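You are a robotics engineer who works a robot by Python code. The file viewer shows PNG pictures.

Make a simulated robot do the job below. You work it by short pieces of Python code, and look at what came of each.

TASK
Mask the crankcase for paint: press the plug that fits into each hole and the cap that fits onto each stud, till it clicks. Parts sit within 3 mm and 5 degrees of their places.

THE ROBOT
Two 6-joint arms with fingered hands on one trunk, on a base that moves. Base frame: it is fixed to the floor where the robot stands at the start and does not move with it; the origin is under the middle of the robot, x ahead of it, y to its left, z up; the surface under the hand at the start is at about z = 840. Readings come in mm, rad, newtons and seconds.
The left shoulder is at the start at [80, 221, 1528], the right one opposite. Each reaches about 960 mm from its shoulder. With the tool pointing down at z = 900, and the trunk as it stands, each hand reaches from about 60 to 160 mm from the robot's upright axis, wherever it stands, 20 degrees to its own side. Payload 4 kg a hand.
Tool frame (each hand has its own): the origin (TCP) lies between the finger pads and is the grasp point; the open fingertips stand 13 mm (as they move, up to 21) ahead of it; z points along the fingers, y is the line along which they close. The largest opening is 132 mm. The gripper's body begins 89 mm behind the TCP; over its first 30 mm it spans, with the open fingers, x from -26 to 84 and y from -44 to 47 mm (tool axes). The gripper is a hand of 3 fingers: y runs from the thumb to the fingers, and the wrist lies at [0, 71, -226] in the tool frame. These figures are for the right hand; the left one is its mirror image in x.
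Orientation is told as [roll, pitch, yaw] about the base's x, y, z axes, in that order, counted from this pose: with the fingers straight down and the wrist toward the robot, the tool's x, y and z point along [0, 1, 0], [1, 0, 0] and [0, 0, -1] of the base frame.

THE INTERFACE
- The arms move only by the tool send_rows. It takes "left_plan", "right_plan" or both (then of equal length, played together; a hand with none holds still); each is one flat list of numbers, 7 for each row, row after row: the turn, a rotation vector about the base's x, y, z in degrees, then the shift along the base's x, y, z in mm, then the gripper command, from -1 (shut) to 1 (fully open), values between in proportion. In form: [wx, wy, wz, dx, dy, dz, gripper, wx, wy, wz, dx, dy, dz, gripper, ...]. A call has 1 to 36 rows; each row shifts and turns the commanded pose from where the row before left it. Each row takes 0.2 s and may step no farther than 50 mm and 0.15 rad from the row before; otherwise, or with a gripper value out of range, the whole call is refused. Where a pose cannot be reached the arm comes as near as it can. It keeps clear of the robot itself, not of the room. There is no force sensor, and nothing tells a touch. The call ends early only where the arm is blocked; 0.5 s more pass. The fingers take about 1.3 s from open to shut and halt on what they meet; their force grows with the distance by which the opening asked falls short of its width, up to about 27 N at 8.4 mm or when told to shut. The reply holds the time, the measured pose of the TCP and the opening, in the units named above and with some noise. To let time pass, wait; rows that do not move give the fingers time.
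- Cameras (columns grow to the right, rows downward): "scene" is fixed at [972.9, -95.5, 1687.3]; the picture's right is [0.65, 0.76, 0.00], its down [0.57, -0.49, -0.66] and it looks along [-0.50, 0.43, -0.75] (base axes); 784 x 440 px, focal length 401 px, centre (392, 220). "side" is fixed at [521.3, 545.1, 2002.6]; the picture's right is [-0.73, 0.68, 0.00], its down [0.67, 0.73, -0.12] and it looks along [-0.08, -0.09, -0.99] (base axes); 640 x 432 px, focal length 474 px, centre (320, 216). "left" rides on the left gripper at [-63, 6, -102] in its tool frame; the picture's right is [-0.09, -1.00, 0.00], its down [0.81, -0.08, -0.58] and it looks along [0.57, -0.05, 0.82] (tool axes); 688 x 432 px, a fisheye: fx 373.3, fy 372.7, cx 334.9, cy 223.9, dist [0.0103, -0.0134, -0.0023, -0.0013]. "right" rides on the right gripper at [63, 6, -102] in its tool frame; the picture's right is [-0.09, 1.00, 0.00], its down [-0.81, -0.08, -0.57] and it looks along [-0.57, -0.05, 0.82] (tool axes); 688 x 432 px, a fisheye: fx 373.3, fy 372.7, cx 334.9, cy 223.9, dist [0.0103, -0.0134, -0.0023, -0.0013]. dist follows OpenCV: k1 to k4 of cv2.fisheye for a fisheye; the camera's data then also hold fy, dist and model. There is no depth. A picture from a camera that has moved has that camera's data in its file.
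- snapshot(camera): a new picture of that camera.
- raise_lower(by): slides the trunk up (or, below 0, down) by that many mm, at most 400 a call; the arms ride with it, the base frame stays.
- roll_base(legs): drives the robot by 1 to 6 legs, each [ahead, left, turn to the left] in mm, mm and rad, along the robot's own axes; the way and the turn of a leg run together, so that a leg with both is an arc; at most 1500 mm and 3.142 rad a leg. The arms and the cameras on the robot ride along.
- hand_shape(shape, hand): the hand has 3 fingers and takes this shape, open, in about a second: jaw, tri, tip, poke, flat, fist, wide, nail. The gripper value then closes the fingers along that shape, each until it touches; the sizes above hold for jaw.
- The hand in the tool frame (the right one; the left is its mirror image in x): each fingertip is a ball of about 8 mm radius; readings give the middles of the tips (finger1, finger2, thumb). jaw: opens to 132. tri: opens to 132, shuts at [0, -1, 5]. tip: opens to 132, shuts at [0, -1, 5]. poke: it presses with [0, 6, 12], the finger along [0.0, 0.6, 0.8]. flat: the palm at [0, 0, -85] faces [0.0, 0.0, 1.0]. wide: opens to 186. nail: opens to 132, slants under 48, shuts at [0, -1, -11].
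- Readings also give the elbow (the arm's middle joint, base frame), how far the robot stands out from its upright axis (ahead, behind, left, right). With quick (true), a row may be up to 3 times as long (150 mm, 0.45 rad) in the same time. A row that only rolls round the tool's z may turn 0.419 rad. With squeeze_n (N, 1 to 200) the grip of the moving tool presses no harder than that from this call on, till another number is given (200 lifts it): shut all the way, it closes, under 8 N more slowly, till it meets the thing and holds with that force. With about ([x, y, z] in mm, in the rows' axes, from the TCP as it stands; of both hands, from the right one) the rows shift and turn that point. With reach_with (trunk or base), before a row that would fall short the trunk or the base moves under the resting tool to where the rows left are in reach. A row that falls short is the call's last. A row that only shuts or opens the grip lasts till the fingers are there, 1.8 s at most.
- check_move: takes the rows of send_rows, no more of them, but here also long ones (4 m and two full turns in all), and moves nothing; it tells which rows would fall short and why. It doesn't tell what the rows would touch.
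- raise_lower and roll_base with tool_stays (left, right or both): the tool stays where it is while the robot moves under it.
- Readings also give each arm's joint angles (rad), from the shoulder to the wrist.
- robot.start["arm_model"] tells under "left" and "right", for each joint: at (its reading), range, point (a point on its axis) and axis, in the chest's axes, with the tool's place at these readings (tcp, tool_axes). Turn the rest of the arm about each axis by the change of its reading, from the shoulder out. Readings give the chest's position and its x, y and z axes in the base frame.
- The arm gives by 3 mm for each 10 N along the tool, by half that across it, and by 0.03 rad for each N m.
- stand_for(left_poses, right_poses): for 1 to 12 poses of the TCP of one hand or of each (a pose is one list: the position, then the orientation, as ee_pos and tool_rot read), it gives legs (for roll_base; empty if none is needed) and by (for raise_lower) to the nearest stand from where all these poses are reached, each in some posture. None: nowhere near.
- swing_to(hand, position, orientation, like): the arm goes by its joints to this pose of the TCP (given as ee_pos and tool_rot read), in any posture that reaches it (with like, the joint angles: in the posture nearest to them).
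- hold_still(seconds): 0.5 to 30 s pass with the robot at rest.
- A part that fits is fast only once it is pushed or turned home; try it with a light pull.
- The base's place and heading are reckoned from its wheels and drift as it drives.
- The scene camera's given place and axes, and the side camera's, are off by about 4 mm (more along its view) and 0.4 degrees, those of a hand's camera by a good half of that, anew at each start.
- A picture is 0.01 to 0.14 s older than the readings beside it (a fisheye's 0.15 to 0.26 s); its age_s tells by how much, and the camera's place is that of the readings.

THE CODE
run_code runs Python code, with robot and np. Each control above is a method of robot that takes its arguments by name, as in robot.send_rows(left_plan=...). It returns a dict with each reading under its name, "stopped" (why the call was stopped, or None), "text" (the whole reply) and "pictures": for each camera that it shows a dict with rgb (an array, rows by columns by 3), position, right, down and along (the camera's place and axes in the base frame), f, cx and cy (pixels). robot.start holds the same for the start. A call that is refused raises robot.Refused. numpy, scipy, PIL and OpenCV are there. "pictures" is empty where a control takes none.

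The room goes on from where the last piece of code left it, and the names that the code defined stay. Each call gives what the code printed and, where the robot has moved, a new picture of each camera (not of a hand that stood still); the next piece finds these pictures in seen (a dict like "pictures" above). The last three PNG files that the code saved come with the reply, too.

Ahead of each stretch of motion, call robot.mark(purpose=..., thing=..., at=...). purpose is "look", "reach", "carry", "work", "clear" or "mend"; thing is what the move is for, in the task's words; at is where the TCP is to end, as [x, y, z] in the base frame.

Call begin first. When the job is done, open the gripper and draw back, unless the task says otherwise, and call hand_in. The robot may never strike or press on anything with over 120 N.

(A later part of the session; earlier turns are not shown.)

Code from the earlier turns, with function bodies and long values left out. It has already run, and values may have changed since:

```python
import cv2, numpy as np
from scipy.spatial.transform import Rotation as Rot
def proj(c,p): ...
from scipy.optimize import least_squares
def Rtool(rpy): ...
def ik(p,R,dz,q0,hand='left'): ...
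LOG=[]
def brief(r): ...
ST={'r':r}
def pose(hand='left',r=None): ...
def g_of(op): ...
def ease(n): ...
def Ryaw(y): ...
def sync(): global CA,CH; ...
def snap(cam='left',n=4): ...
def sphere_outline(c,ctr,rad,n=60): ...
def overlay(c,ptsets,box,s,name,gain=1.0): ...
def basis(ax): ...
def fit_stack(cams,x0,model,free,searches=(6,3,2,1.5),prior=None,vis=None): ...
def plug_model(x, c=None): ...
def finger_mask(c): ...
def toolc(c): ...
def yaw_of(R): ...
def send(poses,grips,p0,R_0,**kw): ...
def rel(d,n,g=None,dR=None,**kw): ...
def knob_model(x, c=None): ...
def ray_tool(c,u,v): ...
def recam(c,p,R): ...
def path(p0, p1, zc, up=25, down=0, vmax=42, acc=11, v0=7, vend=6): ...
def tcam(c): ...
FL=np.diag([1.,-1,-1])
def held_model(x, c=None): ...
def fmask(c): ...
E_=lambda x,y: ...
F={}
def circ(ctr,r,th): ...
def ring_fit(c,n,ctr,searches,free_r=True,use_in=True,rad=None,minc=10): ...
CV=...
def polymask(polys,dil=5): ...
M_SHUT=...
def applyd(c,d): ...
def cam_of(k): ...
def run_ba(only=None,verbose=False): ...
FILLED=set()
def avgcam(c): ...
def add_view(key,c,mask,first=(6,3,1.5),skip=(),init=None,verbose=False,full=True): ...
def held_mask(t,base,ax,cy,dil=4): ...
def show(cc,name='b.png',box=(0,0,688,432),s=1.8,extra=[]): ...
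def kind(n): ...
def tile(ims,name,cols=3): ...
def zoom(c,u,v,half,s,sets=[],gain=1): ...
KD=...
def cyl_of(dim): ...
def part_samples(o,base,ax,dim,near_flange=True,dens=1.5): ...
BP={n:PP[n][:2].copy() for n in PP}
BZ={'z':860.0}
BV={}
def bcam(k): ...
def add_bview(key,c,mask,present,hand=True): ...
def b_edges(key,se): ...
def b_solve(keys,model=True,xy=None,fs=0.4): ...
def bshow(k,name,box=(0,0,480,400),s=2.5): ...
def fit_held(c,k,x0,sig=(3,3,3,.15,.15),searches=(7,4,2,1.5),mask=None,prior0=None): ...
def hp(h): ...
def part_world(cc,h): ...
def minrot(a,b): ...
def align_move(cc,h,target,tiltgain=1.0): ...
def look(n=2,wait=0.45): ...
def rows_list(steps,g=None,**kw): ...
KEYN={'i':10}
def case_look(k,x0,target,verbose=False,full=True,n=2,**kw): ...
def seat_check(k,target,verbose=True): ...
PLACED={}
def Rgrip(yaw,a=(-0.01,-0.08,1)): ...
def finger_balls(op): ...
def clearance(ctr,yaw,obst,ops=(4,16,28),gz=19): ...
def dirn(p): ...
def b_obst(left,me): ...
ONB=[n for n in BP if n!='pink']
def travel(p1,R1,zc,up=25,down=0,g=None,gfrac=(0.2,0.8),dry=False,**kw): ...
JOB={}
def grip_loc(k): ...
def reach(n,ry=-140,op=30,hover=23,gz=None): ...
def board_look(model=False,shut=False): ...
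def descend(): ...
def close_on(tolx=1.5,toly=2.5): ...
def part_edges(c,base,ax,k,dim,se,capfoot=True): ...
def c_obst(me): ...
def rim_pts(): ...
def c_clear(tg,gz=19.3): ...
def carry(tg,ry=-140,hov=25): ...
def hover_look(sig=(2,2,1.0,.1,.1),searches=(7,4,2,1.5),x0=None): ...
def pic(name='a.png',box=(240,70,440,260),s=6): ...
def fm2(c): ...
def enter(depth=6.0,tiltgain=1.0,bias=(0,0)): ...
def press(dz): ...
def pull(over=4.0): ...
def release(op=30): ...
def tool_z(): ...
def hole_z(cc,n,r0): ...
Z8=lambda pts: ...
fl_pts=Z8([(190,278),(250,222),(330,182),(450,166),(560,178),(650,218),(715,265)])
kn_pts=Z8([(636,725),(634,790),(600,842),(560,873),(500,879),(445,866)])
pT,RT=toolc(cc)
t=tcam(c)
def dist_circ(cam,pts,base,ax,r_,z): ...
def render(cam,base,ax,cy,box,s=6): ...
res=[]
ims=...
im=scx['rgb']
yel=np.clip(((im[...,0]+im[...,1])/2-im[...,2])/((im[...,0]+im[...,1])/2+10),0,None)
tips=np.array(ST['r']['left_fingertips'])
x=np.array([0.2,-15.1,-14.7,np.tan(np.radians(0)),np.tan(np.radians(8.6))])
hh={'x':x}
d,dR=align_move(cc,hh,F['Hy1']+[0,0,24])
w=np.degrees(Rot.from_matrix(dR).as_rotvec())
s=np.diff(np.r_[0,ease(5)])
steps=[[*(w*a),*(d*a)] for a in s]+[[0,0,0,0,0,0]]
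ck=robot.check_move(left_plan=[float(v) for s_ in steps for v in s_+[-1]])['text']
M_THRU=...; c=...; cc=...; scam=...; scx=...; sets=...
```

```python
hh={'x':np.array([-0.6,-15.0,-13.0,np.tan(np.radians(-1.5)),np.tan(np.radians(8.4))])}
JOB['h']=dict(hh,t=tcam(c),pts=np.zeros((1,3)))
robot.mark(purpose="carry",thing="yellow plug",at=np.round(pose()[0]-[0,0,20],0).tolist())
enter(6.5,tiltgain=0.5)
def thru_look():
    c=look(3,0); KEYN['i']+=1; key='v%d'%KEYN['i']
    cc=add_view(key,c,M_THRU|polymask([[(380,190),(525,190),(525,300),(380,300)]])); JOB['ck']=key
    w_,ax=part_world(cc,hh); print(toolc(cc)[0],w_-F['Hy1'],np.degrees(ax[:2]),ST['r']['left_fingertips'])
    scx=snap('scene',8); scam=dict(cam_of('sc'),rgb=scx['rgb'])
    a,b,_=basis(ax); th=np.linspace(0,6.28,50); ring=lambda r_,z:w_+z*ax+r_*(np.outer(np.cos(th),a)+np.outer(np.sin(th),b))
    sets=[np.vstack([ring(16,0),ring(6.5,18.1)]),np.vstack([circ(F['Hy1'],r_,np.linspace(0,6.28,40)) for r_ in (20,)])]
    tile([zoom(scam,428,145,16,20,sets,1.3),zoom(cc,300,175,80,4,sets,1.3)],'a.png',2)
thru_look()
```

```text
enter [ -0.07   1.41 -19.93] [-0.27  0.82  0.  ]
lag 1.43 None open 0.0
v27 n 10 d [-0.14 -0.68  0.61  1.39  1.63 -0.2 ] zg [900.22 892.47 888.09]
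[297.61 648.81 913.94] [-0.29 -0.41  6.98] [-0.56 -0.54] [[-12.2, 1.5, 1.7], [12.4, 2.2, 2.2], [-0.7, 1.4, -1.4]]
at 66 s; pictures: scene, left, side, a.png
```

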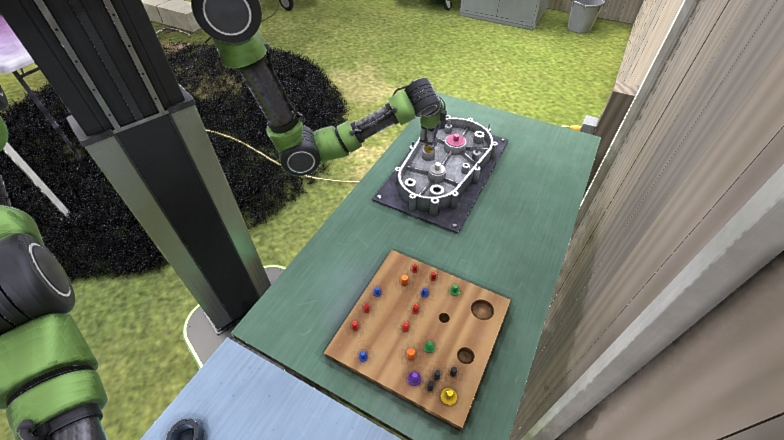

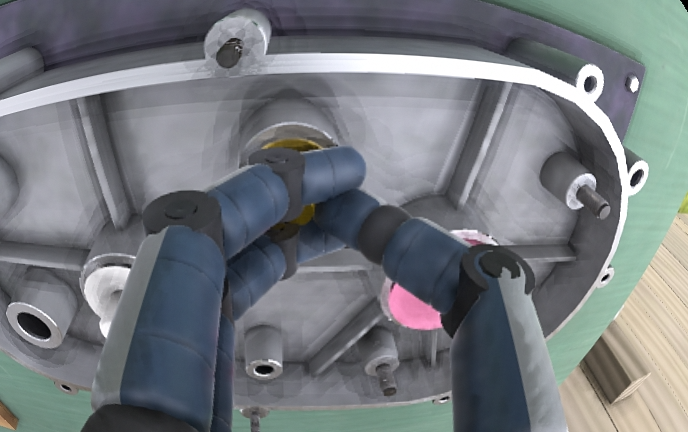

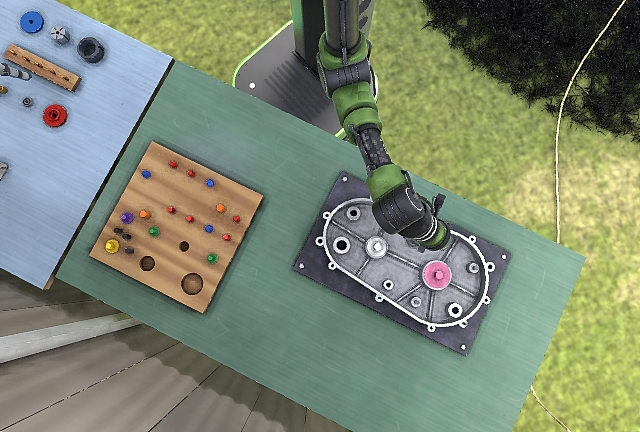

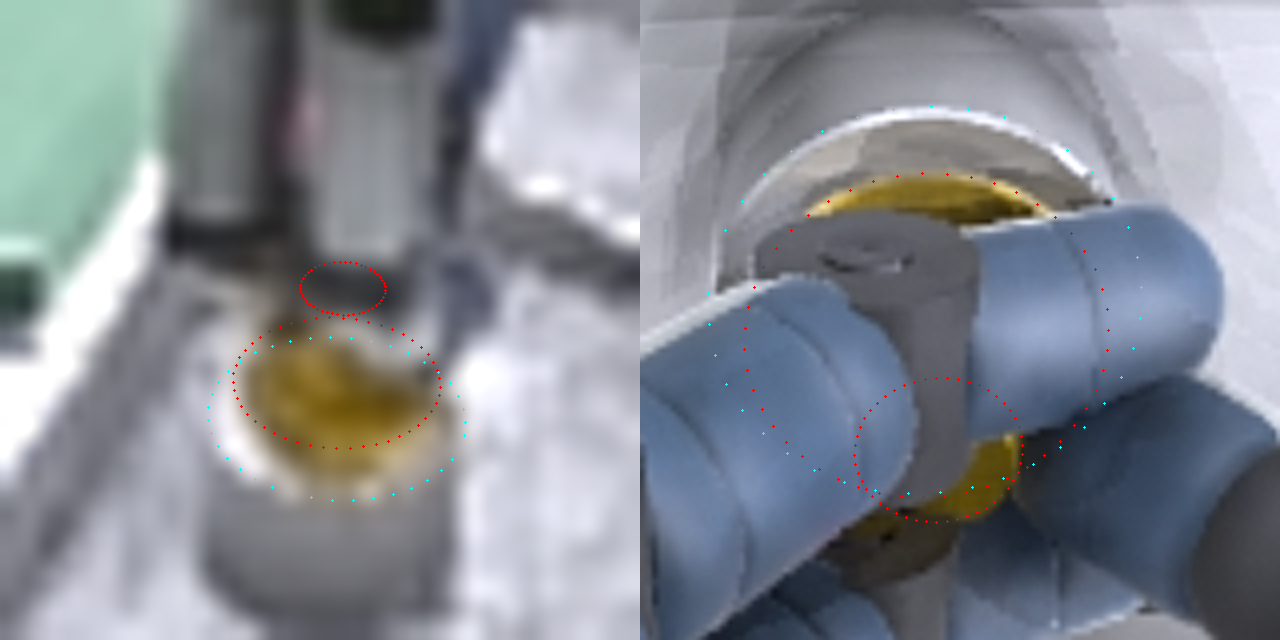

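```python
pa=toolc(cam_of(JOB['ck']))[0]
press(10.5); pb,cb=tool_z(); print('by picture',pb-pa,ST['r']['left_fingertips'])
pull(3.5); pc,cq=tool_z(); print('by picture',pc-pb,ST['r']['left_fingertips'])
tile([zoom(cb,305,175,80,4,gain=1.3),zoom(cq,305,175,80,4,gain=1.3)],'a.png',2)
```

```text
press: z 907.5 lag 5.63 None open 0.0
v28 n 10 d [ 0.26 -0.37  0.13  1.13  2.26 -0.36] zg [900.22 892.47 888.09]
by picture [ 0.34  0.42 -5.93] [[-12.2, 1.5, 1.7], [12.0, 2.2, 2.8], [-0.2, -1.0, 0.4]]
pull: rose 4.2 of 3.5 None
v29 n 9 d [ 0.35 -1.06 -0.75  0.78  1.29 -1.25] zg [900.22 892.47 888.09]
by picture [-0.16  0.11  2.99] [[-12.3, 1.7, 3.0], [12.1, 2.7, 3.0], [-0.4, 1.7, 1.4]]
at 70 s; pictures: scene, side, a.png
```

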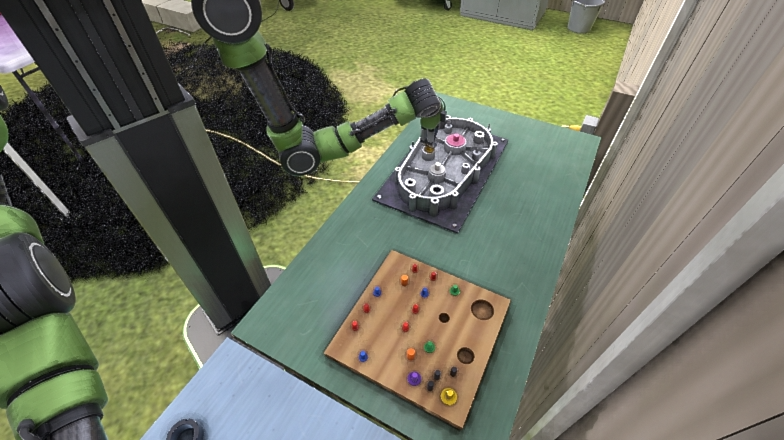

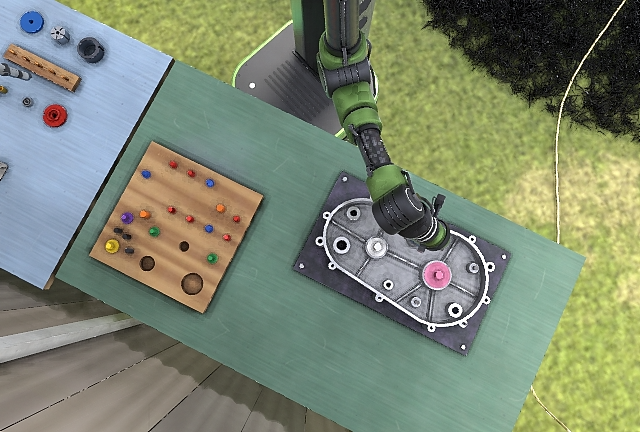

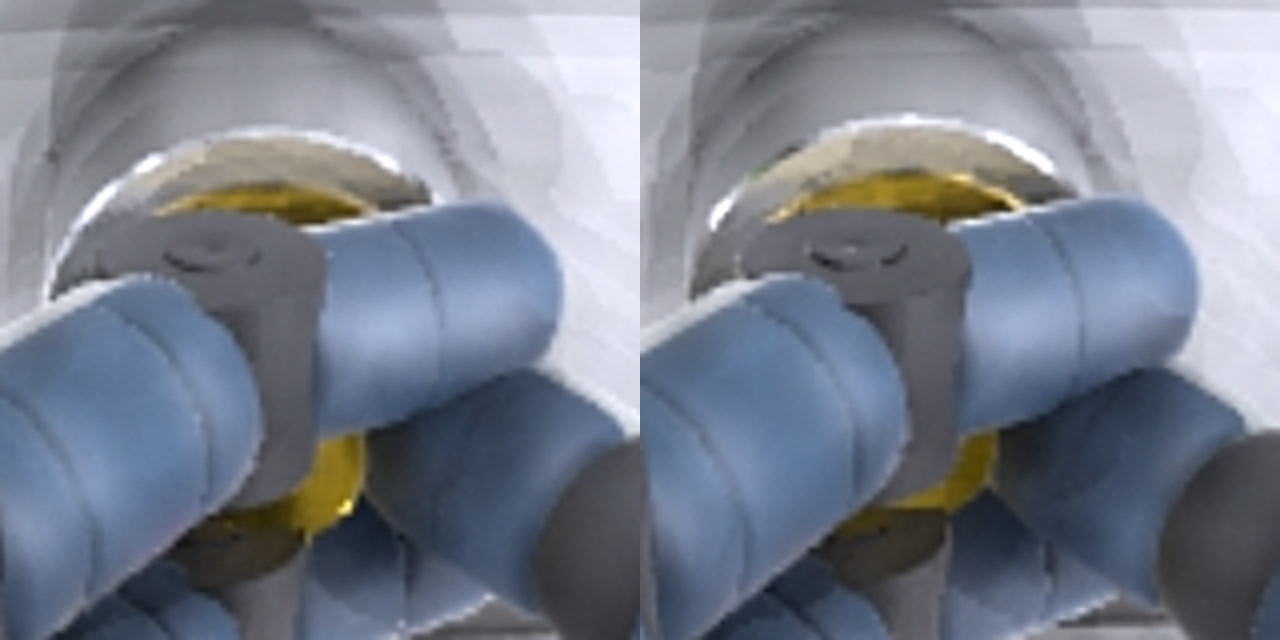

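```python
r=rows_list([[0,0,1.5],[0,0,1.5],[0,0,0]]); JOB['zc']+=3; JOB['zq']=pose()[0][2]
pd,cd=tool_z(); print('by picture',pd-pb,'cmd-actual',JOB['zc']-pose()[0][2],ST['r']['left_fingertips'])
tile([zoom(cq,305,175,80,4,gain=1.3),zoom(cd,305,175,80,4,gain=1.3)],'a.png',2)
```

```text
v30 n 9 d [ 0.08 -0.95  0.73  1.12  1.7  -0.71] zg [900.22 892.47 888.09]
by picture [-0.15  0.9   6.56] cmd-actual -0.10000000000002274 [[-12.1, -0.9, 2.0], [12.2, 1.0, 4.0], [-0.3, 2.6, 1.0]]
at 71 s; pictures: scene, left, side, a.png
```

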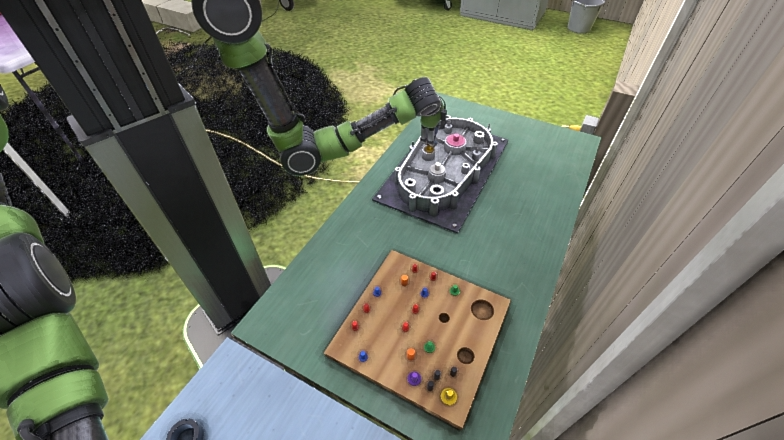

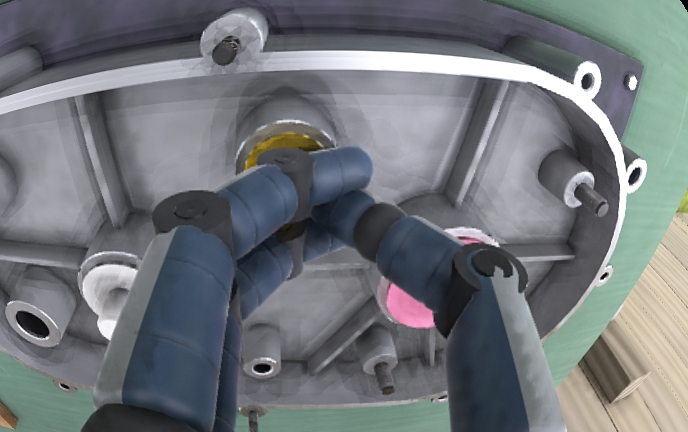

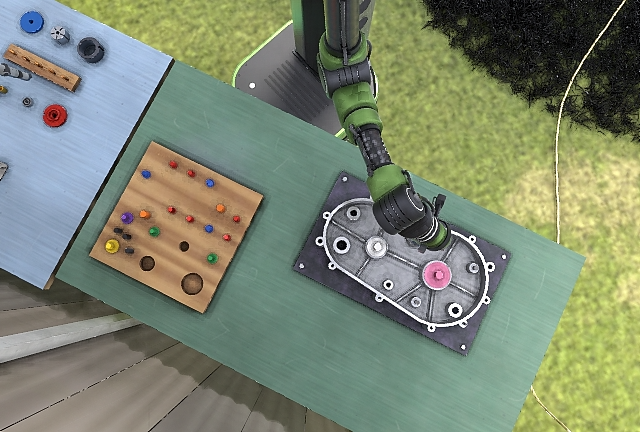

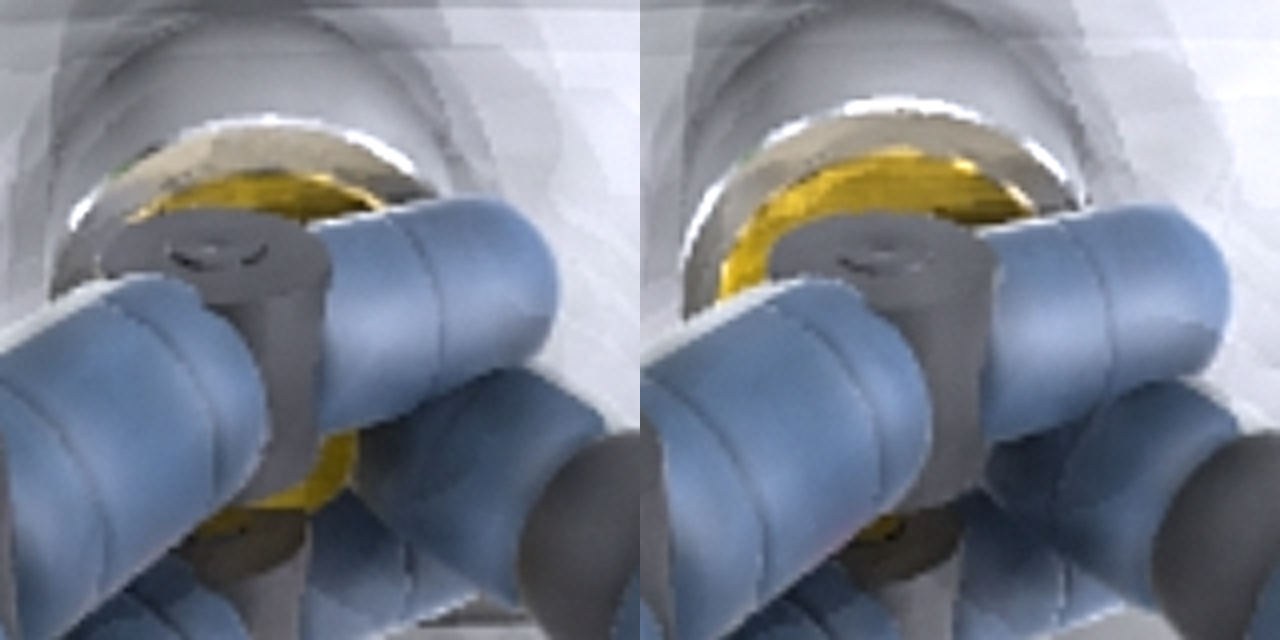

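```python
tg='Hy1'; R=Rgrip(dirn(F[tg])-140); loc=grip_loc('ye'); loc[2]=-19.0
pg=F[tg]+[0,0,3.0]-R@FL@loc
pn=pd; Rn=toolc(cam_of(JOB['ck']))[1]
robot.mark(purpose="mend",thing="yellow plug",at=np.round(pg,0).tolist())
d=pg+[0,0,19]-(pn+[0,0,18]); w=np.degrees(Rot.from_matrix(R@Rn.T).as_rotvec()); print(d,w)
s=np.diff(np.r_[0,ease(5)]); gs=[g_of(o) for o in (10,20,26,26,26)]
r=rows_list([[0,0,3],[0,0,7],[0,0,8]]+[[*(w*a),*(d*a),g] for a,g in zip(s,gs)]+[[0,0,0]]); brief(r)
cc,pts=seat_check('ye','Hy1'); show(cc,'a.png',box=(220,70,450,270),s=4.5,extra=[pts])
p,Rc=toolc(cc); print('to go',pg-p)
```

```text
[  1.84 -10.44   0.09] [-12.21  -5.19   0.61]
t 73.9 stopped None L [300.3, 640.9, 933.2] [-0.005, -0.073, -1.177] open 25.7 tips [[-12.6, 20.9, 6.1], [11.6, 20.8, 4.6], [0.1, -21.8, 5.2]]
v31 n 13 d [ 0.25 -0.82  0.99  0.33  2.22 -1.32] zg [900.01 892.29 887.92]
seated ye Hy1 offset [ 0.31 -0.24  3.57] lean [0.84 0.33] med 0.27 183 227
to go [ -0.48   0.01 -20.31]
at 74 s; pictures: scene, left, side, a.png
```

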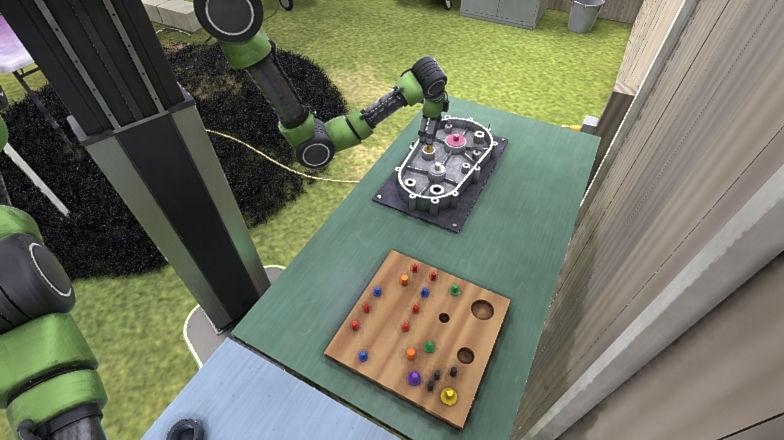

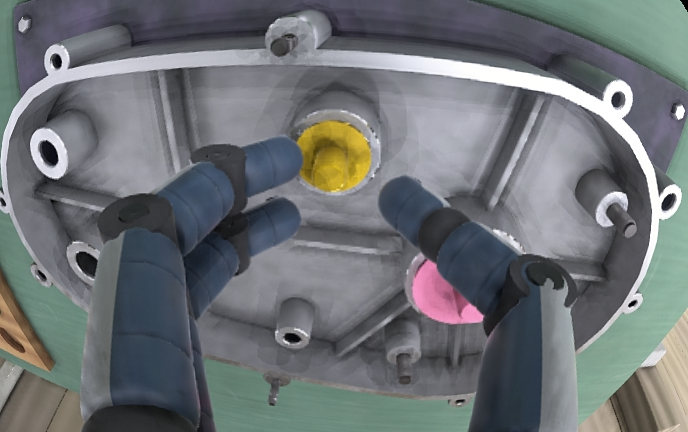

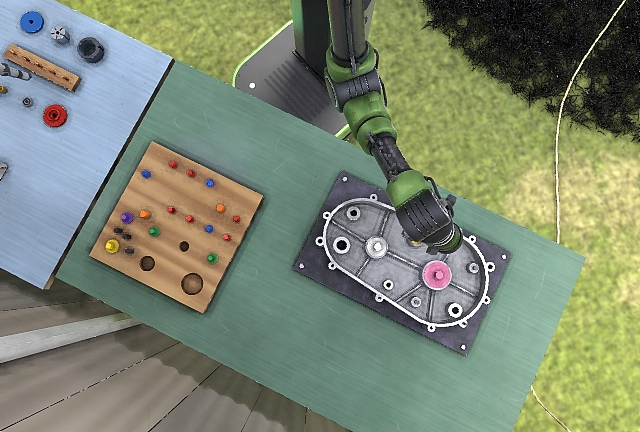

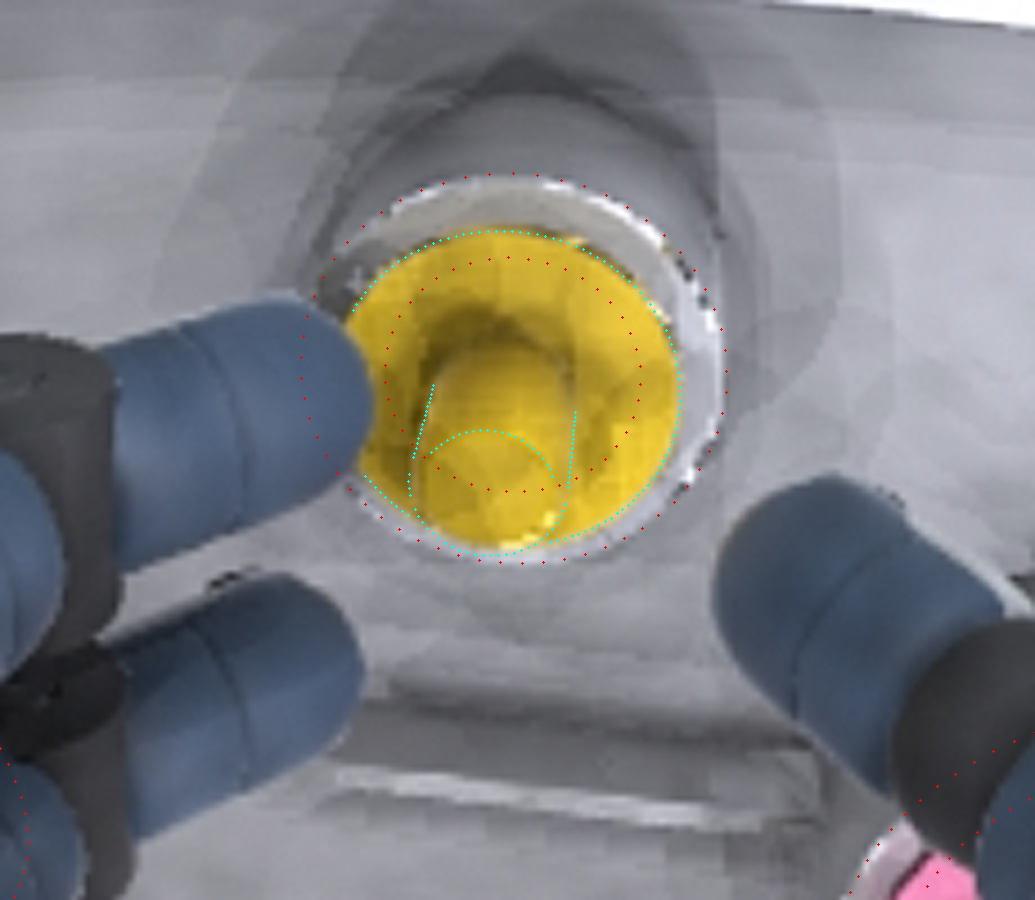

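```python
d=pg-p+[0,0,0.3]
r=rows_list([[d[0]*a,d[1]*a,d[2]*b] for a,b in zip([.6,.4,0,0,0],[0.13,0.3,0.32,0.19,0.06])]); brief(r)
r=rows_list([[0,0,0,0,0,0,g_of(1.5)]]); brief(r)
c=look(2,0); h=fit_held(c,'ye',np.r_[loc,-.01,-.08],sig=(2,2,1,.03,.03),mask=fm2(c),searches=(6,3,1.5)); hp(h)
overlay(h['t'],[h['pts'],h['m']],(265,105,405,240),7,'a.png');
```

```text
t 75.2 stopped None L [298.6, 639.4, 913.4] [-0.009, -0.077, -1.177] open 25.7 tips [[-12.6, 20.9, 6.1], [11.6, 20.8, 4.6], [0.1, -21.8, 5.2]]
t 76.8 stopped None L [298.6, 639.7, 913.1] [-0.009, -0.076, -1.181] open 4.6 tips [[-12.1, 3.0, 3.0], [13.1, 12.4, 4.6], [0.3, -9.1, 3.1]]
held [  3.22  -1.34 -20.29] tilt [ 3.26 -3.47] med 0.31 frac 0.37 sd [0.25 0.12 0.45] [0.63 0.49]
at 77 s; pictures: scene, left, side, a.png
```

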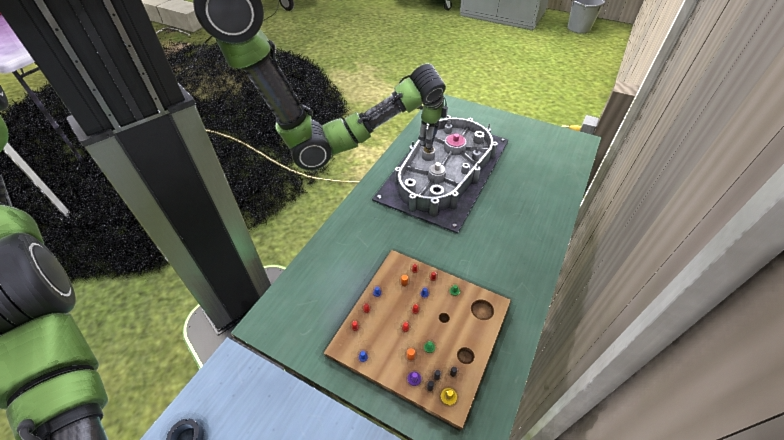

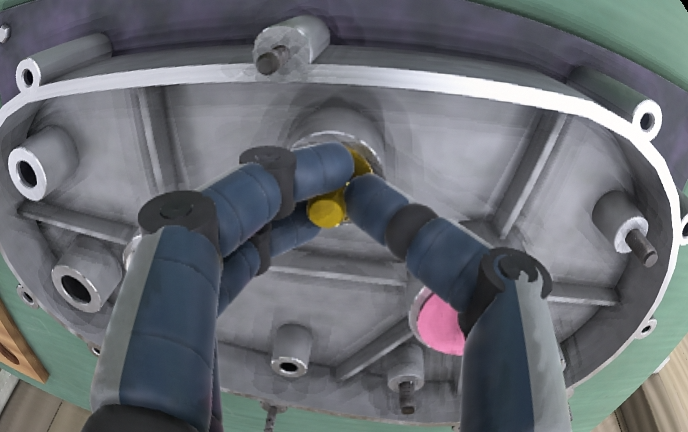

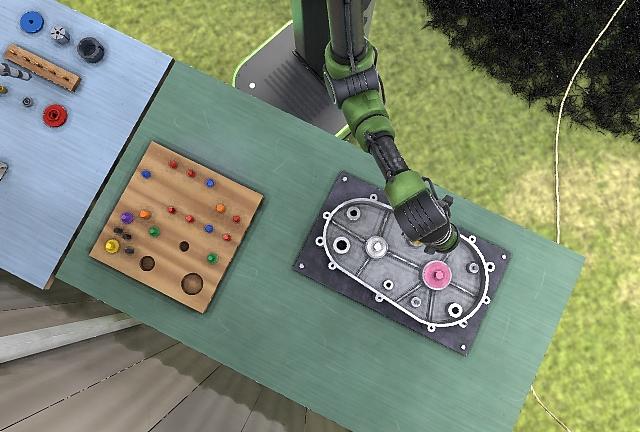

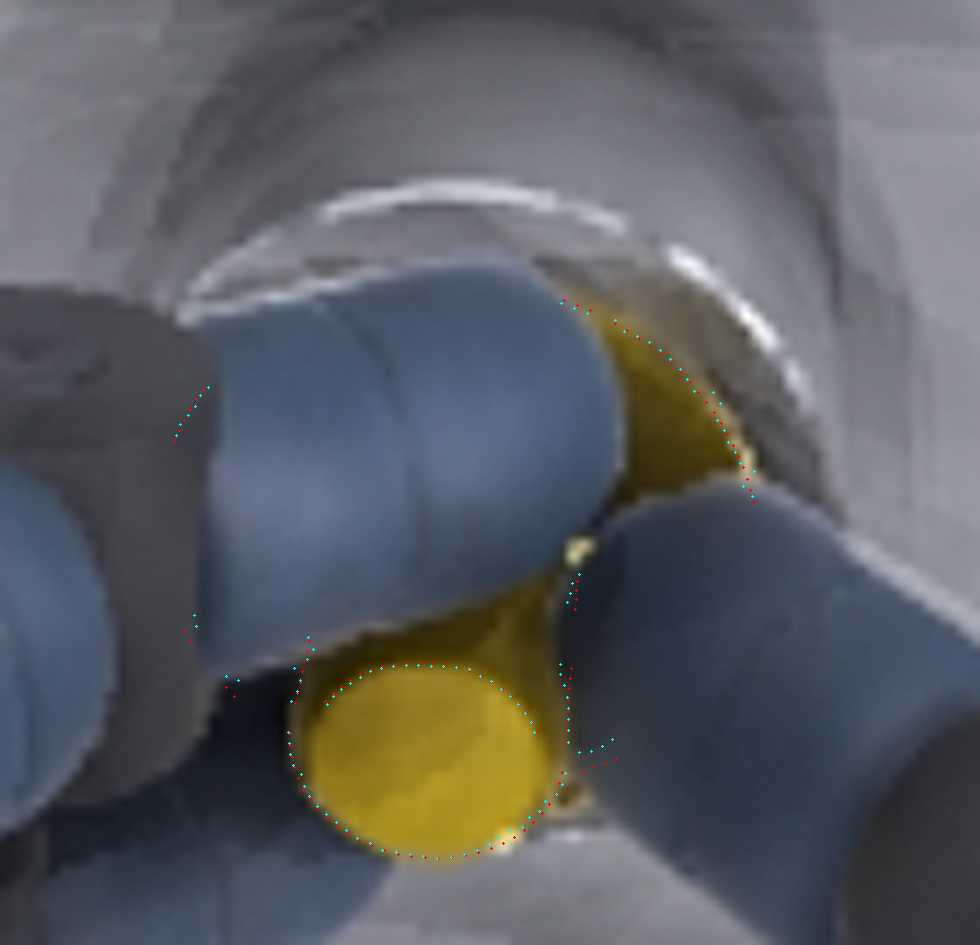

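```python
JOB['h0']=h; JOB['h']=h; FILLED.add('Hy1'); PLACED.pop('Hy1',None)
cc,h=hover_look(sig=(2,2,1,.03,.03),searches=(3,1.5)); pa=toolc(cc)[0]; JOB['zc']=pose()[0][2]
press(8); pb,cb=tool_z(); print('by picture',pb-pa,ST['r']['left_fingertips'])
pull(4.0); pc,cq=tool_z(); print('by picture',pc-pb,ST['r']['left_fingertips'])
tile([zoom(cc,335,175,60,3.6,gain=1.3),zoom(cb,335,175,60,3.6,gain=1.3),zoom(cq,335,175,60,3.6,gain=1.3)],'a.png',3)
```

```text
held [  3.38  -1.46 -20.97] tilt [ 4.2 -3. ] med 0.29 frac 0.39 sd [0.27 0.13 0.45] [0.59 0.48]
v32 n 10 d [-0.07 -1.04 -0.53  0.73  0.86 -0.81] zg [900.06 892.35 887.99]
tool [298.73 638.28 912.87] part-target [ 0.88 -0.22  0.26] lean [3.91 2.95] ['Hy2', 'Hg2', 'Hb_in', 'L2', 'L5', 'L7', 'L8', 'Sc', 'Sd', 'Se']
press: z 910.2 lag 5.1 None open 4.5
v33 n 10 d [ 0.12 -1.25  0.56  0.78  0.96 -1.24] zg [900.06 892.35 887.99]
by picture [-0.18  2.21 -1.74] [[-12.5, -1.0, 0.8], [13.1, 12.4, 4.6], [0.1, -7.0, 2.0]]
pull: rose 0.2 of 4.0 None
v34 n 10 d [-0.25 -1.51  0.41  2.08 -0.15 -0.92] zg [900.06 892.35 887.99]
by picture [ 0.37 -0.05  0.19] [[-11.5, -2.8, 0.8], [11.8, 10.5, 5.4], [-0.6, -6.0, 1.2]]
at 79 s; pictures: scene, side, a.png
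```

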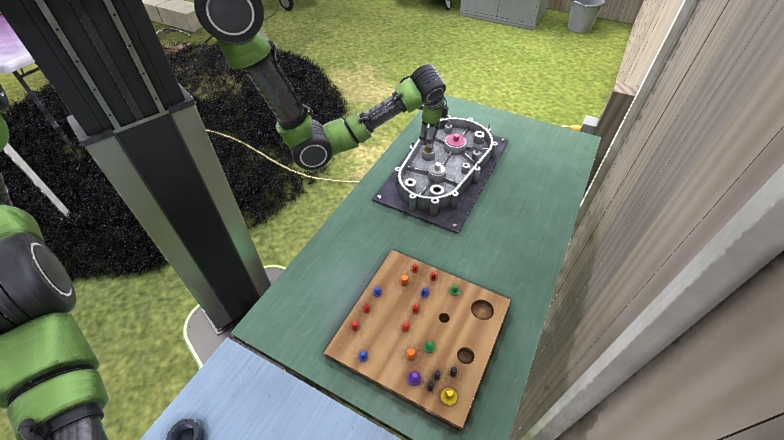

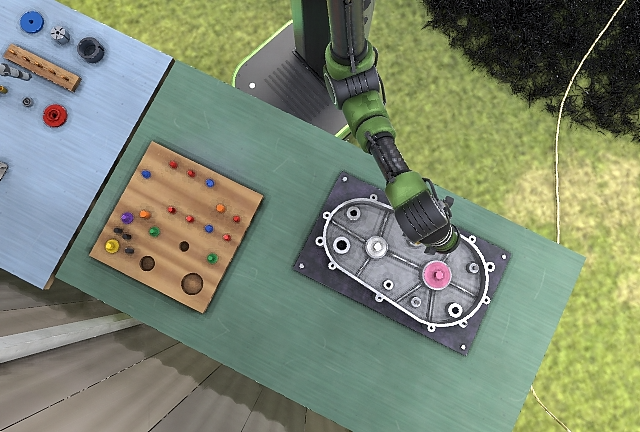

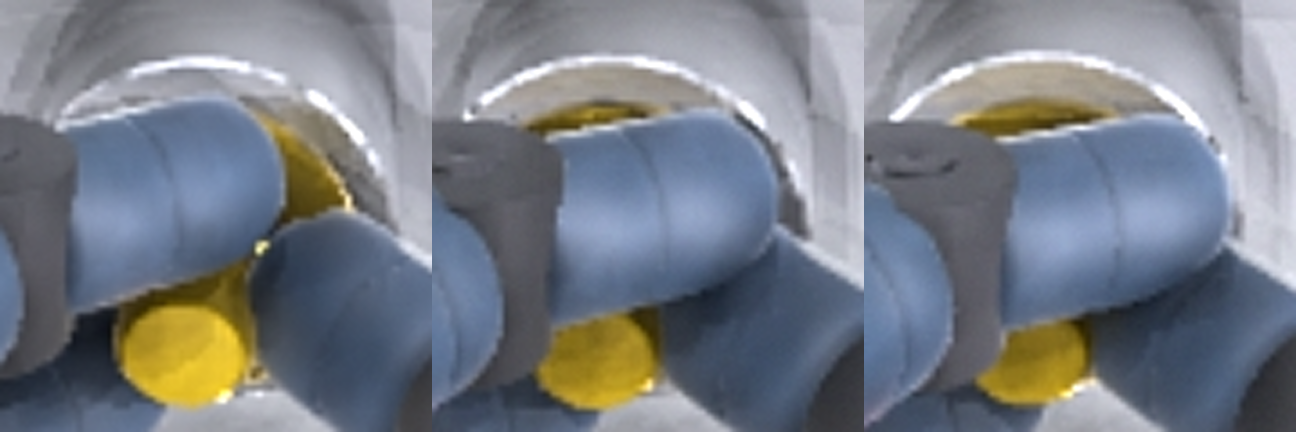

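```python
JOB['tg']='Hy1'; release(26)
print(ONB)
keys=[k for k in BV]
for se in (1.5,):
    for k in ('b16','b17','b23','b24'): b_edges(k,se)
    print(b_solve(keys))
print({k:np.round(v,2).tolist() for k,v in KD.items()},BZ)
for n in ('blk1','blk2','blk3','ye2','pur'): print(n,BP[n])
import itertools
def reach_margin(ctr,yaw):
    R=Rgrip(yaw); ms=[]
    for dz in (19,60):
        g=np.array([np.radians(dirn(ctr)),0.7,0,1.0,-0.5,-1.2,np.radians(yaw-dirn(ctr))])
        q,e,m=ik(np.array(ctr)+[0,0,dz],R,0,g); ms.append(m if e<1 else -e)
    return round(min(ms),2)
sync()
for n in ('ye2','blk1'): print(n,[(ry,reach_margin([*BP[n],859.5],dirn(BP[n])+ry)) for ry in range(-170,-90,10)])
best=[]
CL={}
for perm in itertools.permutations(('blk1','blk2','blk3','ye2')):
    left=['pur']+list(perm); sol=[]
    for n in perm:
        key=(n,tuple(sorted(left)))
        if key not in CL:
            zz=BZ['z']+(5 if kind(n)=='blk' else 0)
            CL[key]=max((clearance([*BP[n],zz],dirn(BP[n])+ry,b_obst(left,n),ops=(3,10,18)),ry) for ry in range(-165,-114,5))
        sol.append((n,float(CL[key][0][0]),CL[key][0][1],CL[key][1])); left.remove(n)
    best.append((min(s[1] for s in sol),sol))
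for b in sorted(best,key=lambda b:-b[0])[:5]: print(b)
```

```text
sprang up 2.3 open 26.9
v35 n 11 d [ 0.62 -0.45  0.03  1.45  1.43 -0.07] zg [900.01 892.29 887.95]
seated ye Hy1 offset [ 1.07 -0.05  3.87] lean [-0.43  0.23] med 0.37 170 227
['red1', 'red2', 'red3', 'red4', 'red5', 'red6', 'blue1', 'blue2', 'blue3', 'or1', 'or2', 'blk1', 'blk2', 'blk3', 'gr1', 'gr2', 'ye2', 'pur']
0.2103901045065577
{'pink': [29.89, 8.73, 18.19], 'white': [22.0, 8.74, 18.51], 'ye': [16.01, 6.5, 18.98], 'pur': [13.88, 5.59, 19.18], 'gr': [11.9, 5.72, 19.14], 'blue': [9.49, 5.73, 19.18], 'red': [7.46, 5.62, 19.04], 'or': [0.0, 8.16, 23.11], 'blk': [0.0, 6.15, 23.02]} {'z': np.float64(859.2621689514791)}
blk1 [824.36 198.92]
blk2 [807.22 169.02]
blk3 [813.5  143.49]
ye2 [850.96 158.53]
pur [780.52 130.74]
ye2 [(-170, np.float64(0.08)), (-160, np.float64(0.3)), (-150, np.float64(0.51)), (-140, np.float64(0.44)), (-130, np.float64(0.18)), (-120, np.float64(-5.13)), (-110, np.float64(-10.57)), (-100, np.float64(-16.18))]
blk1 [(-170, np.float64(0.07)), (-160, np.float64(0.27)), (-150, np.float64(0.47)), (-140, np.float64(0.66)), (-130, np.float64(0.7)), (-120, np.float64(0.62)), (-110, np.float64(0.51)), (-100, np.float64(0.3))]
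(4.2, [('ye2', 4.7, 'blk2', -155), ('blk3', 4.2, 'blk2', -150), ('blk2', 10.7, 'blk1', -165), ('blk1', 44.2, 'pur', -125)])
(3.8, [('blk1', 3.8, 'blk2', -120), ('ye2', 4.7, 'blk2', -155), ('blk3', 4.2, 'blk2', -150), ('blk2', 14.5, 'pur', -125)])
(3.8, [('ye2', 4.7, 'blk2', -155), ('blk1', 3.8, 'blk2', -120), ('blk3', 4.2, 'blk2', -150), ('blk2', 14.5, 'pur', -125)])
(3.8, [('ye2', 4.7, 'blk2', -155), ('blk3', 4.2, 'blk2', -150), ('blk1', 3.8, 'blk2', -120), ('blk2', 14.5, 'pur', -125)])
(1.8, [('blk1', 3.8, 'blk2', -120), ('blk2', 1.8, 'blk3', -165), ('ye2', 5.4, 'blk3', -155), ('blk3', 6.7, 'pur', -155)])
at 81 s; pictures: scene, left, side, b.png
```

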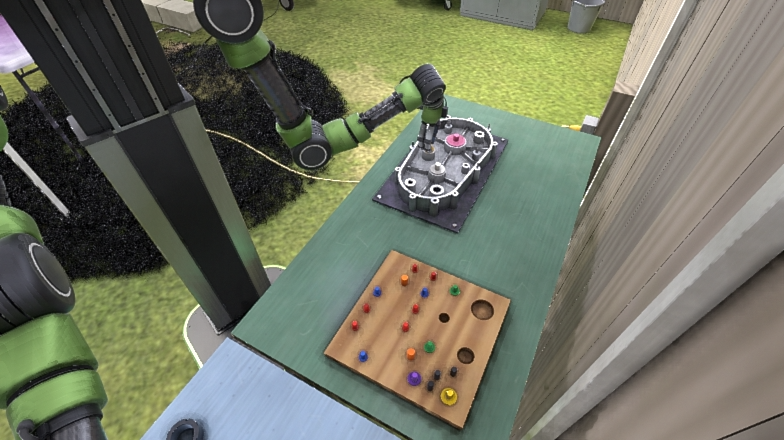

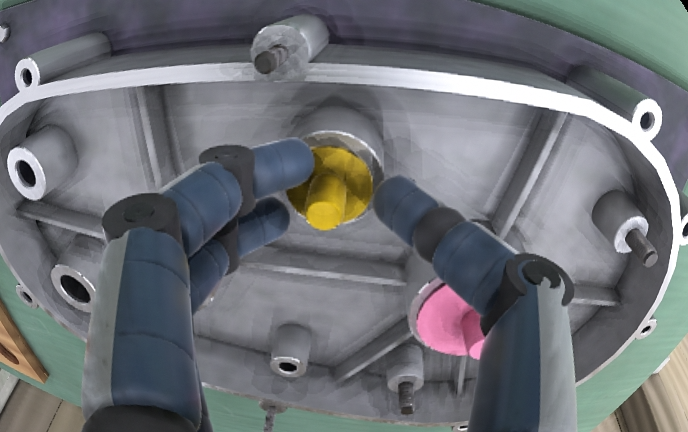

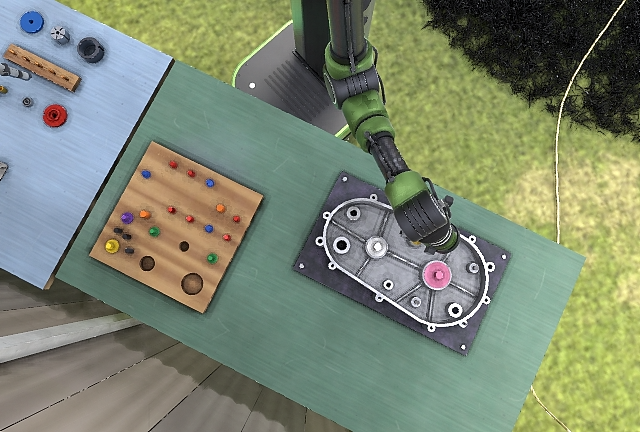

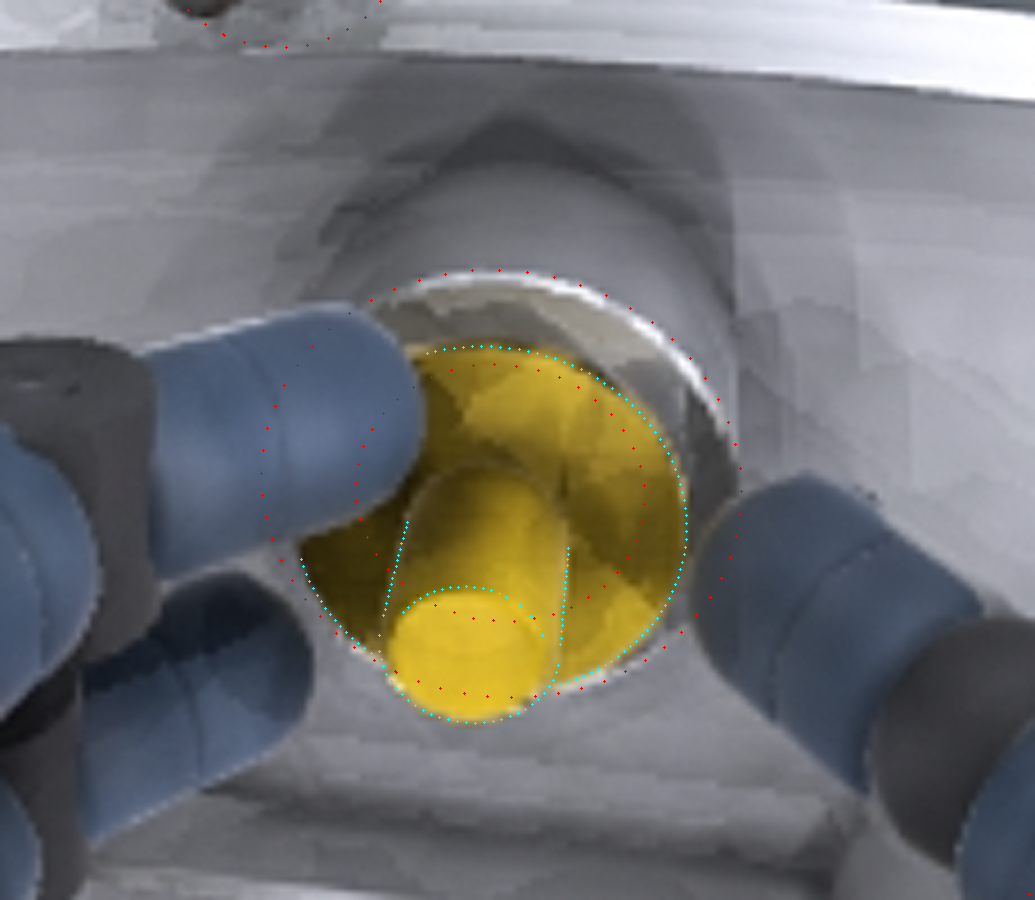

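```python
def cmd_hist():
    p=np.array([765.,356,945]); R=Ryaw(-128); out=[]
    for rows,pos,rot in LOG:
        for r_ in rows: p=p+r_[3:6]; R=Rot.from_rotvec(np.radians(r_[:3])).as_matrix()@R
        out.append((p.copy(),R.copy(),np.array(pos),Rtool(rot),rows[:,3:6].sum(0)))
    return out
for p,R,pos,Rr_,d in cmd_hist(): print(np.round(p),'move',np.round(d,1),'reading-cmd',pos-p,np.degrees(Rot.from_matrix(Rr_@R.T).as_rotvec()))
```

```text
[773. 362. 895.] move [  8.3   6.1 -50.4] reading-cmd [-3.11 -3.27  1.58] [-0.12 -0.01  0.21]
[774. 361. 870.] move [  0.2  -1.3 -25. ] reading-cmd [-3.04 -3.57  6.83] [-0.28 -0.03  0.26]
[774. 361. 877.] move [0. 0. 7.] reading-cmd [-2.44 -2.97  3.03] [-0.12 -0.01  0.21]
[329. 736. 969.] move [-444.4  375.    92.2] reading-cmd [-2.34 -4.07  1.63] [0.01 0.04 0.06]
[332. 739. 929.] move [  3.2   3.  -40.2] reading-cmd [-2.41 -3.56  1.75] [-0.2  -0.09 -0.06]
[330. 739. 913.] move [ -2.1   0.4 -16. ] reading-cmd [-1.31 -3.06  2.95] [-0.2  -0.09 -0.06]
[330. 739. 908.] move [ 0.  0. -5.] reading-cmd [-2.11 -5.26  6.55] [ 0.15 -0.19 -0.04]
[330. 739. 903.] move [ 0.  0. -5.] reading-cmd [-2.21 -5.16 11.25] [ 0.34 -0.36  0.09]
[330. 739. 916.] move [ 0.   0.  13.5] reading-cmd [-2.11 -5.26 -1.45] [-0.29 -0.19 -0.  ]
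[330. 739. 916.] move [0. 0. 0.] reading-cmd [-1.91 -3.56  2.35] [-0.02 -0.08 -0.12]
[820. 253. 899.] move [ 489.7 -485.8  -16.9] reading-cmd [-4.42 -3.09  1.81] [-0.35  0.15  0.18]
[823. 253. 876.] move [  2.8   0.1 -23.3] reading-cmd [-1.98 -2.24  3.64] [-0.1   0.2  -0.05]
[823. 253. 876.] move [0. 0. 0.] reading-cmd [-1.98 -2.74  3.34] [-0.1   0.2  -0.17]
[389. 595. 933.] move [-433.2  341.7   57.5] reading-cmd [-1.33 -1.41  2.92] [-0.28 -0.12 -0.16]
[389. 595. 916.] move [ -0.2  -0.6 -17.9] reading-cmd [-2.22 -3.26  1.98] [-0.37  0.07 -0.17]
[389. 595. 904.] move [  0.    0.  -11.5] reading-cmd [-2.32 -2.26 10.78] [-0.1  -0.17 -0.31]
[389. 595. 916.] move [ 0.   0.  11.9] reading-cmd [-1.22 -2.76 -0.78] [-0.56  0.16 -0.29]
[389. 595. 916.] move [0. 0. 0.] reading-cmd [-5.72 -2.26  2.42] [-0.44  0.12 -0.17]
[732. 283. 899.] move [ 343.1 -311.7  -16.8] reading-cmd [-2.86 -2.75  4.06] [-0.34  0.26 -0.22]
[730. 283. 875.] move [ -2.4   0.2 -24.3] reading-cmd [-3.08 -2.71  2.61] [-0.23 -0.01  0.04]
[730. 283. 875.] move [0. 0. 0.] reading-cmd [-3.08 -2.81  2.31] [-0.23 -0.01  0.04]
[303. 644. 933.] move [-427.2  360.7   57.9] reading-cmd [-3.18 -1.74  0.69] [-0.39 -0.07  0.03]
[301. 651. 931.] move [-1.9  7.4 -1.9] reading-cmd [-3.15 -2.42  1.42] [-0.21 -0.27  0.1 ]
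[301. 653. 911.] move [ -0.1   1.4 -19.9] reading-cmd [-3.58 -3.14  2.86] [-0.46 -0.26 -0.04]
[301. 653. 900.] move [  0.    0.  -10.5] reading-cmd [-2.98 -2.94  7.06] [-0.04 -0.21 -0.05]
[301. 653. 910.] move [0.  0.  9.1] reading-cmd [-3.38 -2.34  2.12] [-0.27 -0.12  0.09]
[301. 653. 913.] move [0. 0. 3.] reading-cmd [-2.78 -1.54  1.52] [-0.22 -0.22  0.07]
[303. 642. 931.] move [  1.8 -10.4  18.1] reading-cmd [-2.33 -1.2   2.53] [ 0.27 -0.13  0.05]
[302. 642. 911.] move [ -0.5   0.  -20. ] reading-cmd [-3.54 -2.71  2.74] [-0.03 -0.01  0.04]
[302. 642. 911.] move [0. 0. 0.] reading-cmd [-3.54 -2.41  2.44] [ 0.02  0.01 -0.19]
[302. 642. 903.] move [ 0.  0. -8.] reading-cmd [-3.34 -0.11  7.54] [ 0.48 -0.36 -0.15]
[302. 642. 912.] move [0.  0.  9.1] reading-cmd [-2.94 -0.11 -1.36] [-0.03 -0.01 -0.13]
[302. 642. 912.] move [0. 0. 0.] reading-cmd [-3.54 -3.21  0.94] [-0.03 -0.01 -0.08]
at 81 s; pictures: none, as the robot has not moved
```

```python
CHs=cmd_hist()
def cmd_for(c):
    i=int(np.argmin([np.linalg.norm(h[2]-c['rd'][0]) for h in CHs])); return CHs[i]
for D,fn in ((BV,bcam),(CV,cam_of)):
    for k in D:
        if 'rd' not in D[k]['c']: continue
        h=cmd_for(D[k]['c']); p,R=toolc(fn(k))
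        print(k,np.round(h[0]),'last move',np.round(h[4]),'virt-cmd',p-h[0],np.degrees(Rot.from_matrix(R@h[1].T).as_rotvec()),'virt-reading',p-D[k]['c']['rd'][0])
```

```text
v1 [773. 362. 895.] last move [  8.   6. -50.] virt-cmd [-11.13 -10.39  52.45] [0.06 0.61 0.01] virt-reading [-0.53 -0.22 -1.13]
v2 [773. 362. 895.] last move [  8.   6. -50.] virt-cmd [-4.82 -3.15  3.8 ] [-0.03  0.15  0.05] virt-reading [-1.71  0.12  2.22]
v3 [774. 361. 870.] last move [  0.  -1. -25.] virt-cmd [-3.9  -4.1   5.73] [-0.09 -0.04  0.04] virt-reading [-0.85 -0.53 -1.1 ]
v5 [774. 361. 877.] last move [0. 0. 7.] virt-cmd [-4.15 -3.55  1.28] [-0.04  0.04  0.1 ] virt-reading [-1.7  -0.58 -1.76]
b16 [820. 253. 899.] last move [ 490. -486.  -17.] virt-cmd [-5.49 -3.99  2.52] [-0.13  0.19  0.04] virt-reading [-1.06 -0.91  0.71]
b17 [823. 253. 876.] last move [  3.   0. -23.] virt-cmd [-3.72 -3.2   2.96] [ 0.17  0.13 -0.32] virt-reading [-1.74 -0.96 -0.68]
b23 [732. 283. 899.] last move [ 343. -312.  -17.] virt-cmd [-3.87 -2.95  3.48] [-0.01  0.25 -0.3 ] virt-reading [-1.02 -0.2  -0.58]
b24 [730. 283. 875.] last move [ -2.   0. -24.] virt-cmd [-3.59 -3.03  3.16] [ 0.06  0.07 -0.02] virt-reading [-0.51 -0.32  0.55]
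v7 [329. 736. 969.] last move [-444.  375.   92.] virt-cmd [-4.04 -4.1   0.64] [ 0.11  0.21 -0.1 ] virt-reading [-1.7  -0.03 -0.99]
v9 [332. 739. 929.] last move [  3.   3. -40.] virt-cmd [-2.29 -4.46  1.92] [-0.    0.09 -0.14] virt-reading [ 0.12 -0.7   0.37]
v11 [330. 739. 913.] last move [ -2.   0. -16.] virt-cmd [-1.77 -4.14  3.63] [-0.04  0.07 -0.1 ] virt-reading [-0.46 -1.08  0.68]
v12 [330. 739. 908.] last move [ 0.  0. -5.] virt-cmd [-1.56 -4.62  7.07] [ 0.2  -0.02 -0.07] virt-reading [0.55 0.64 0.52]
v13 [330. 739. 903.] last move [ 0.  0. -5.] virt-cmd [-1.66 -4.77 11.49] [ 0.53 -0.15 -0.12] virt-reading [0.55 0.39 0.24]
v14 [330. 739. 916.] last move [ 0.  0. 14.] virt-cmd [-1.58 -4.73 -1.36] [-0.04 -0.02 -0.08] virt-reading [0.52 0.53 0.09]
v15 [330. 739. 916.] last move [0. 0. 0.] virt-cmd [-2.1  -3.35  2.21] [ 0.02  0.09 -0.11] virt-reading [-0.19  0.21 -0.14]
v18 [389. 595. 933.] last move [-433.  342.   58.] virt-cmd [-1.98 -3.13  2.53] [-0.16 -0.03 -0.28] virt-reading [-0.65 -1.72 -0.39]
v19 [389. 595. 916.] last move [ -0.  -1. -18.] virt-cmd [-3.1  -3.45  3.12] [-0.23  0.21 -0.3 ] virt-reading [-0.88 -0.19  1.15]
v22 [389. 595. 916.] last move [0. 0. 0.] virt-cmd [-5.16 -3.27  2.33] [-0.25  0.21 -0.3 ] virt-reading [ 0.56 -1.01 -0.1 ]
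v25 [303. 644. 933.] last move [-427.  361.   58.] virt-cmd [-3.89 -2.38  1.57] [-0.29  0.08 -0.1 ] virt-reading [-0.7  -0.64  0.87]
v26 [301. 651. 931.] last move [-2.  7. -2.] virt-cmd [-3.05 -3.2   2.18] [-0.5  -0.28 -0.13] virt-reading [ 0.1  -0.77  0.76]
v27 [301. 653. 911.] last move [ -0.   1. -20.] virt-cmd [-3.27 -3.7   2.75] [-0.22 -0.02 -0.08] virt-reading [ 0.32 -0.56 -0.11]
v31 [303. 642. 931.] last move [  2. -10.  18.] virt-cmd [-2.55 -2.37  3.29] [ 0.19  0.12 -0.15] virt-reading [-0.22 -1.18  0.75]
v32 [302. 642. 911.] last move [0. 0. 0.] virt-cmd [-3.42 -3.84  2.18] [ 0.1   0.09 -0.22] virt-reading [ 0.13 -1.43 -0.26]
v35 [302. 642. 912.] last move [0. 0. 0.] virt-cmd [-3.19 -3.6   0.88] [ 0.16  0.14 -0.14] virt-reading [ 0.35 -0.39 -0.06]
at 81 s; pictures: none, as the robot has not moved
```

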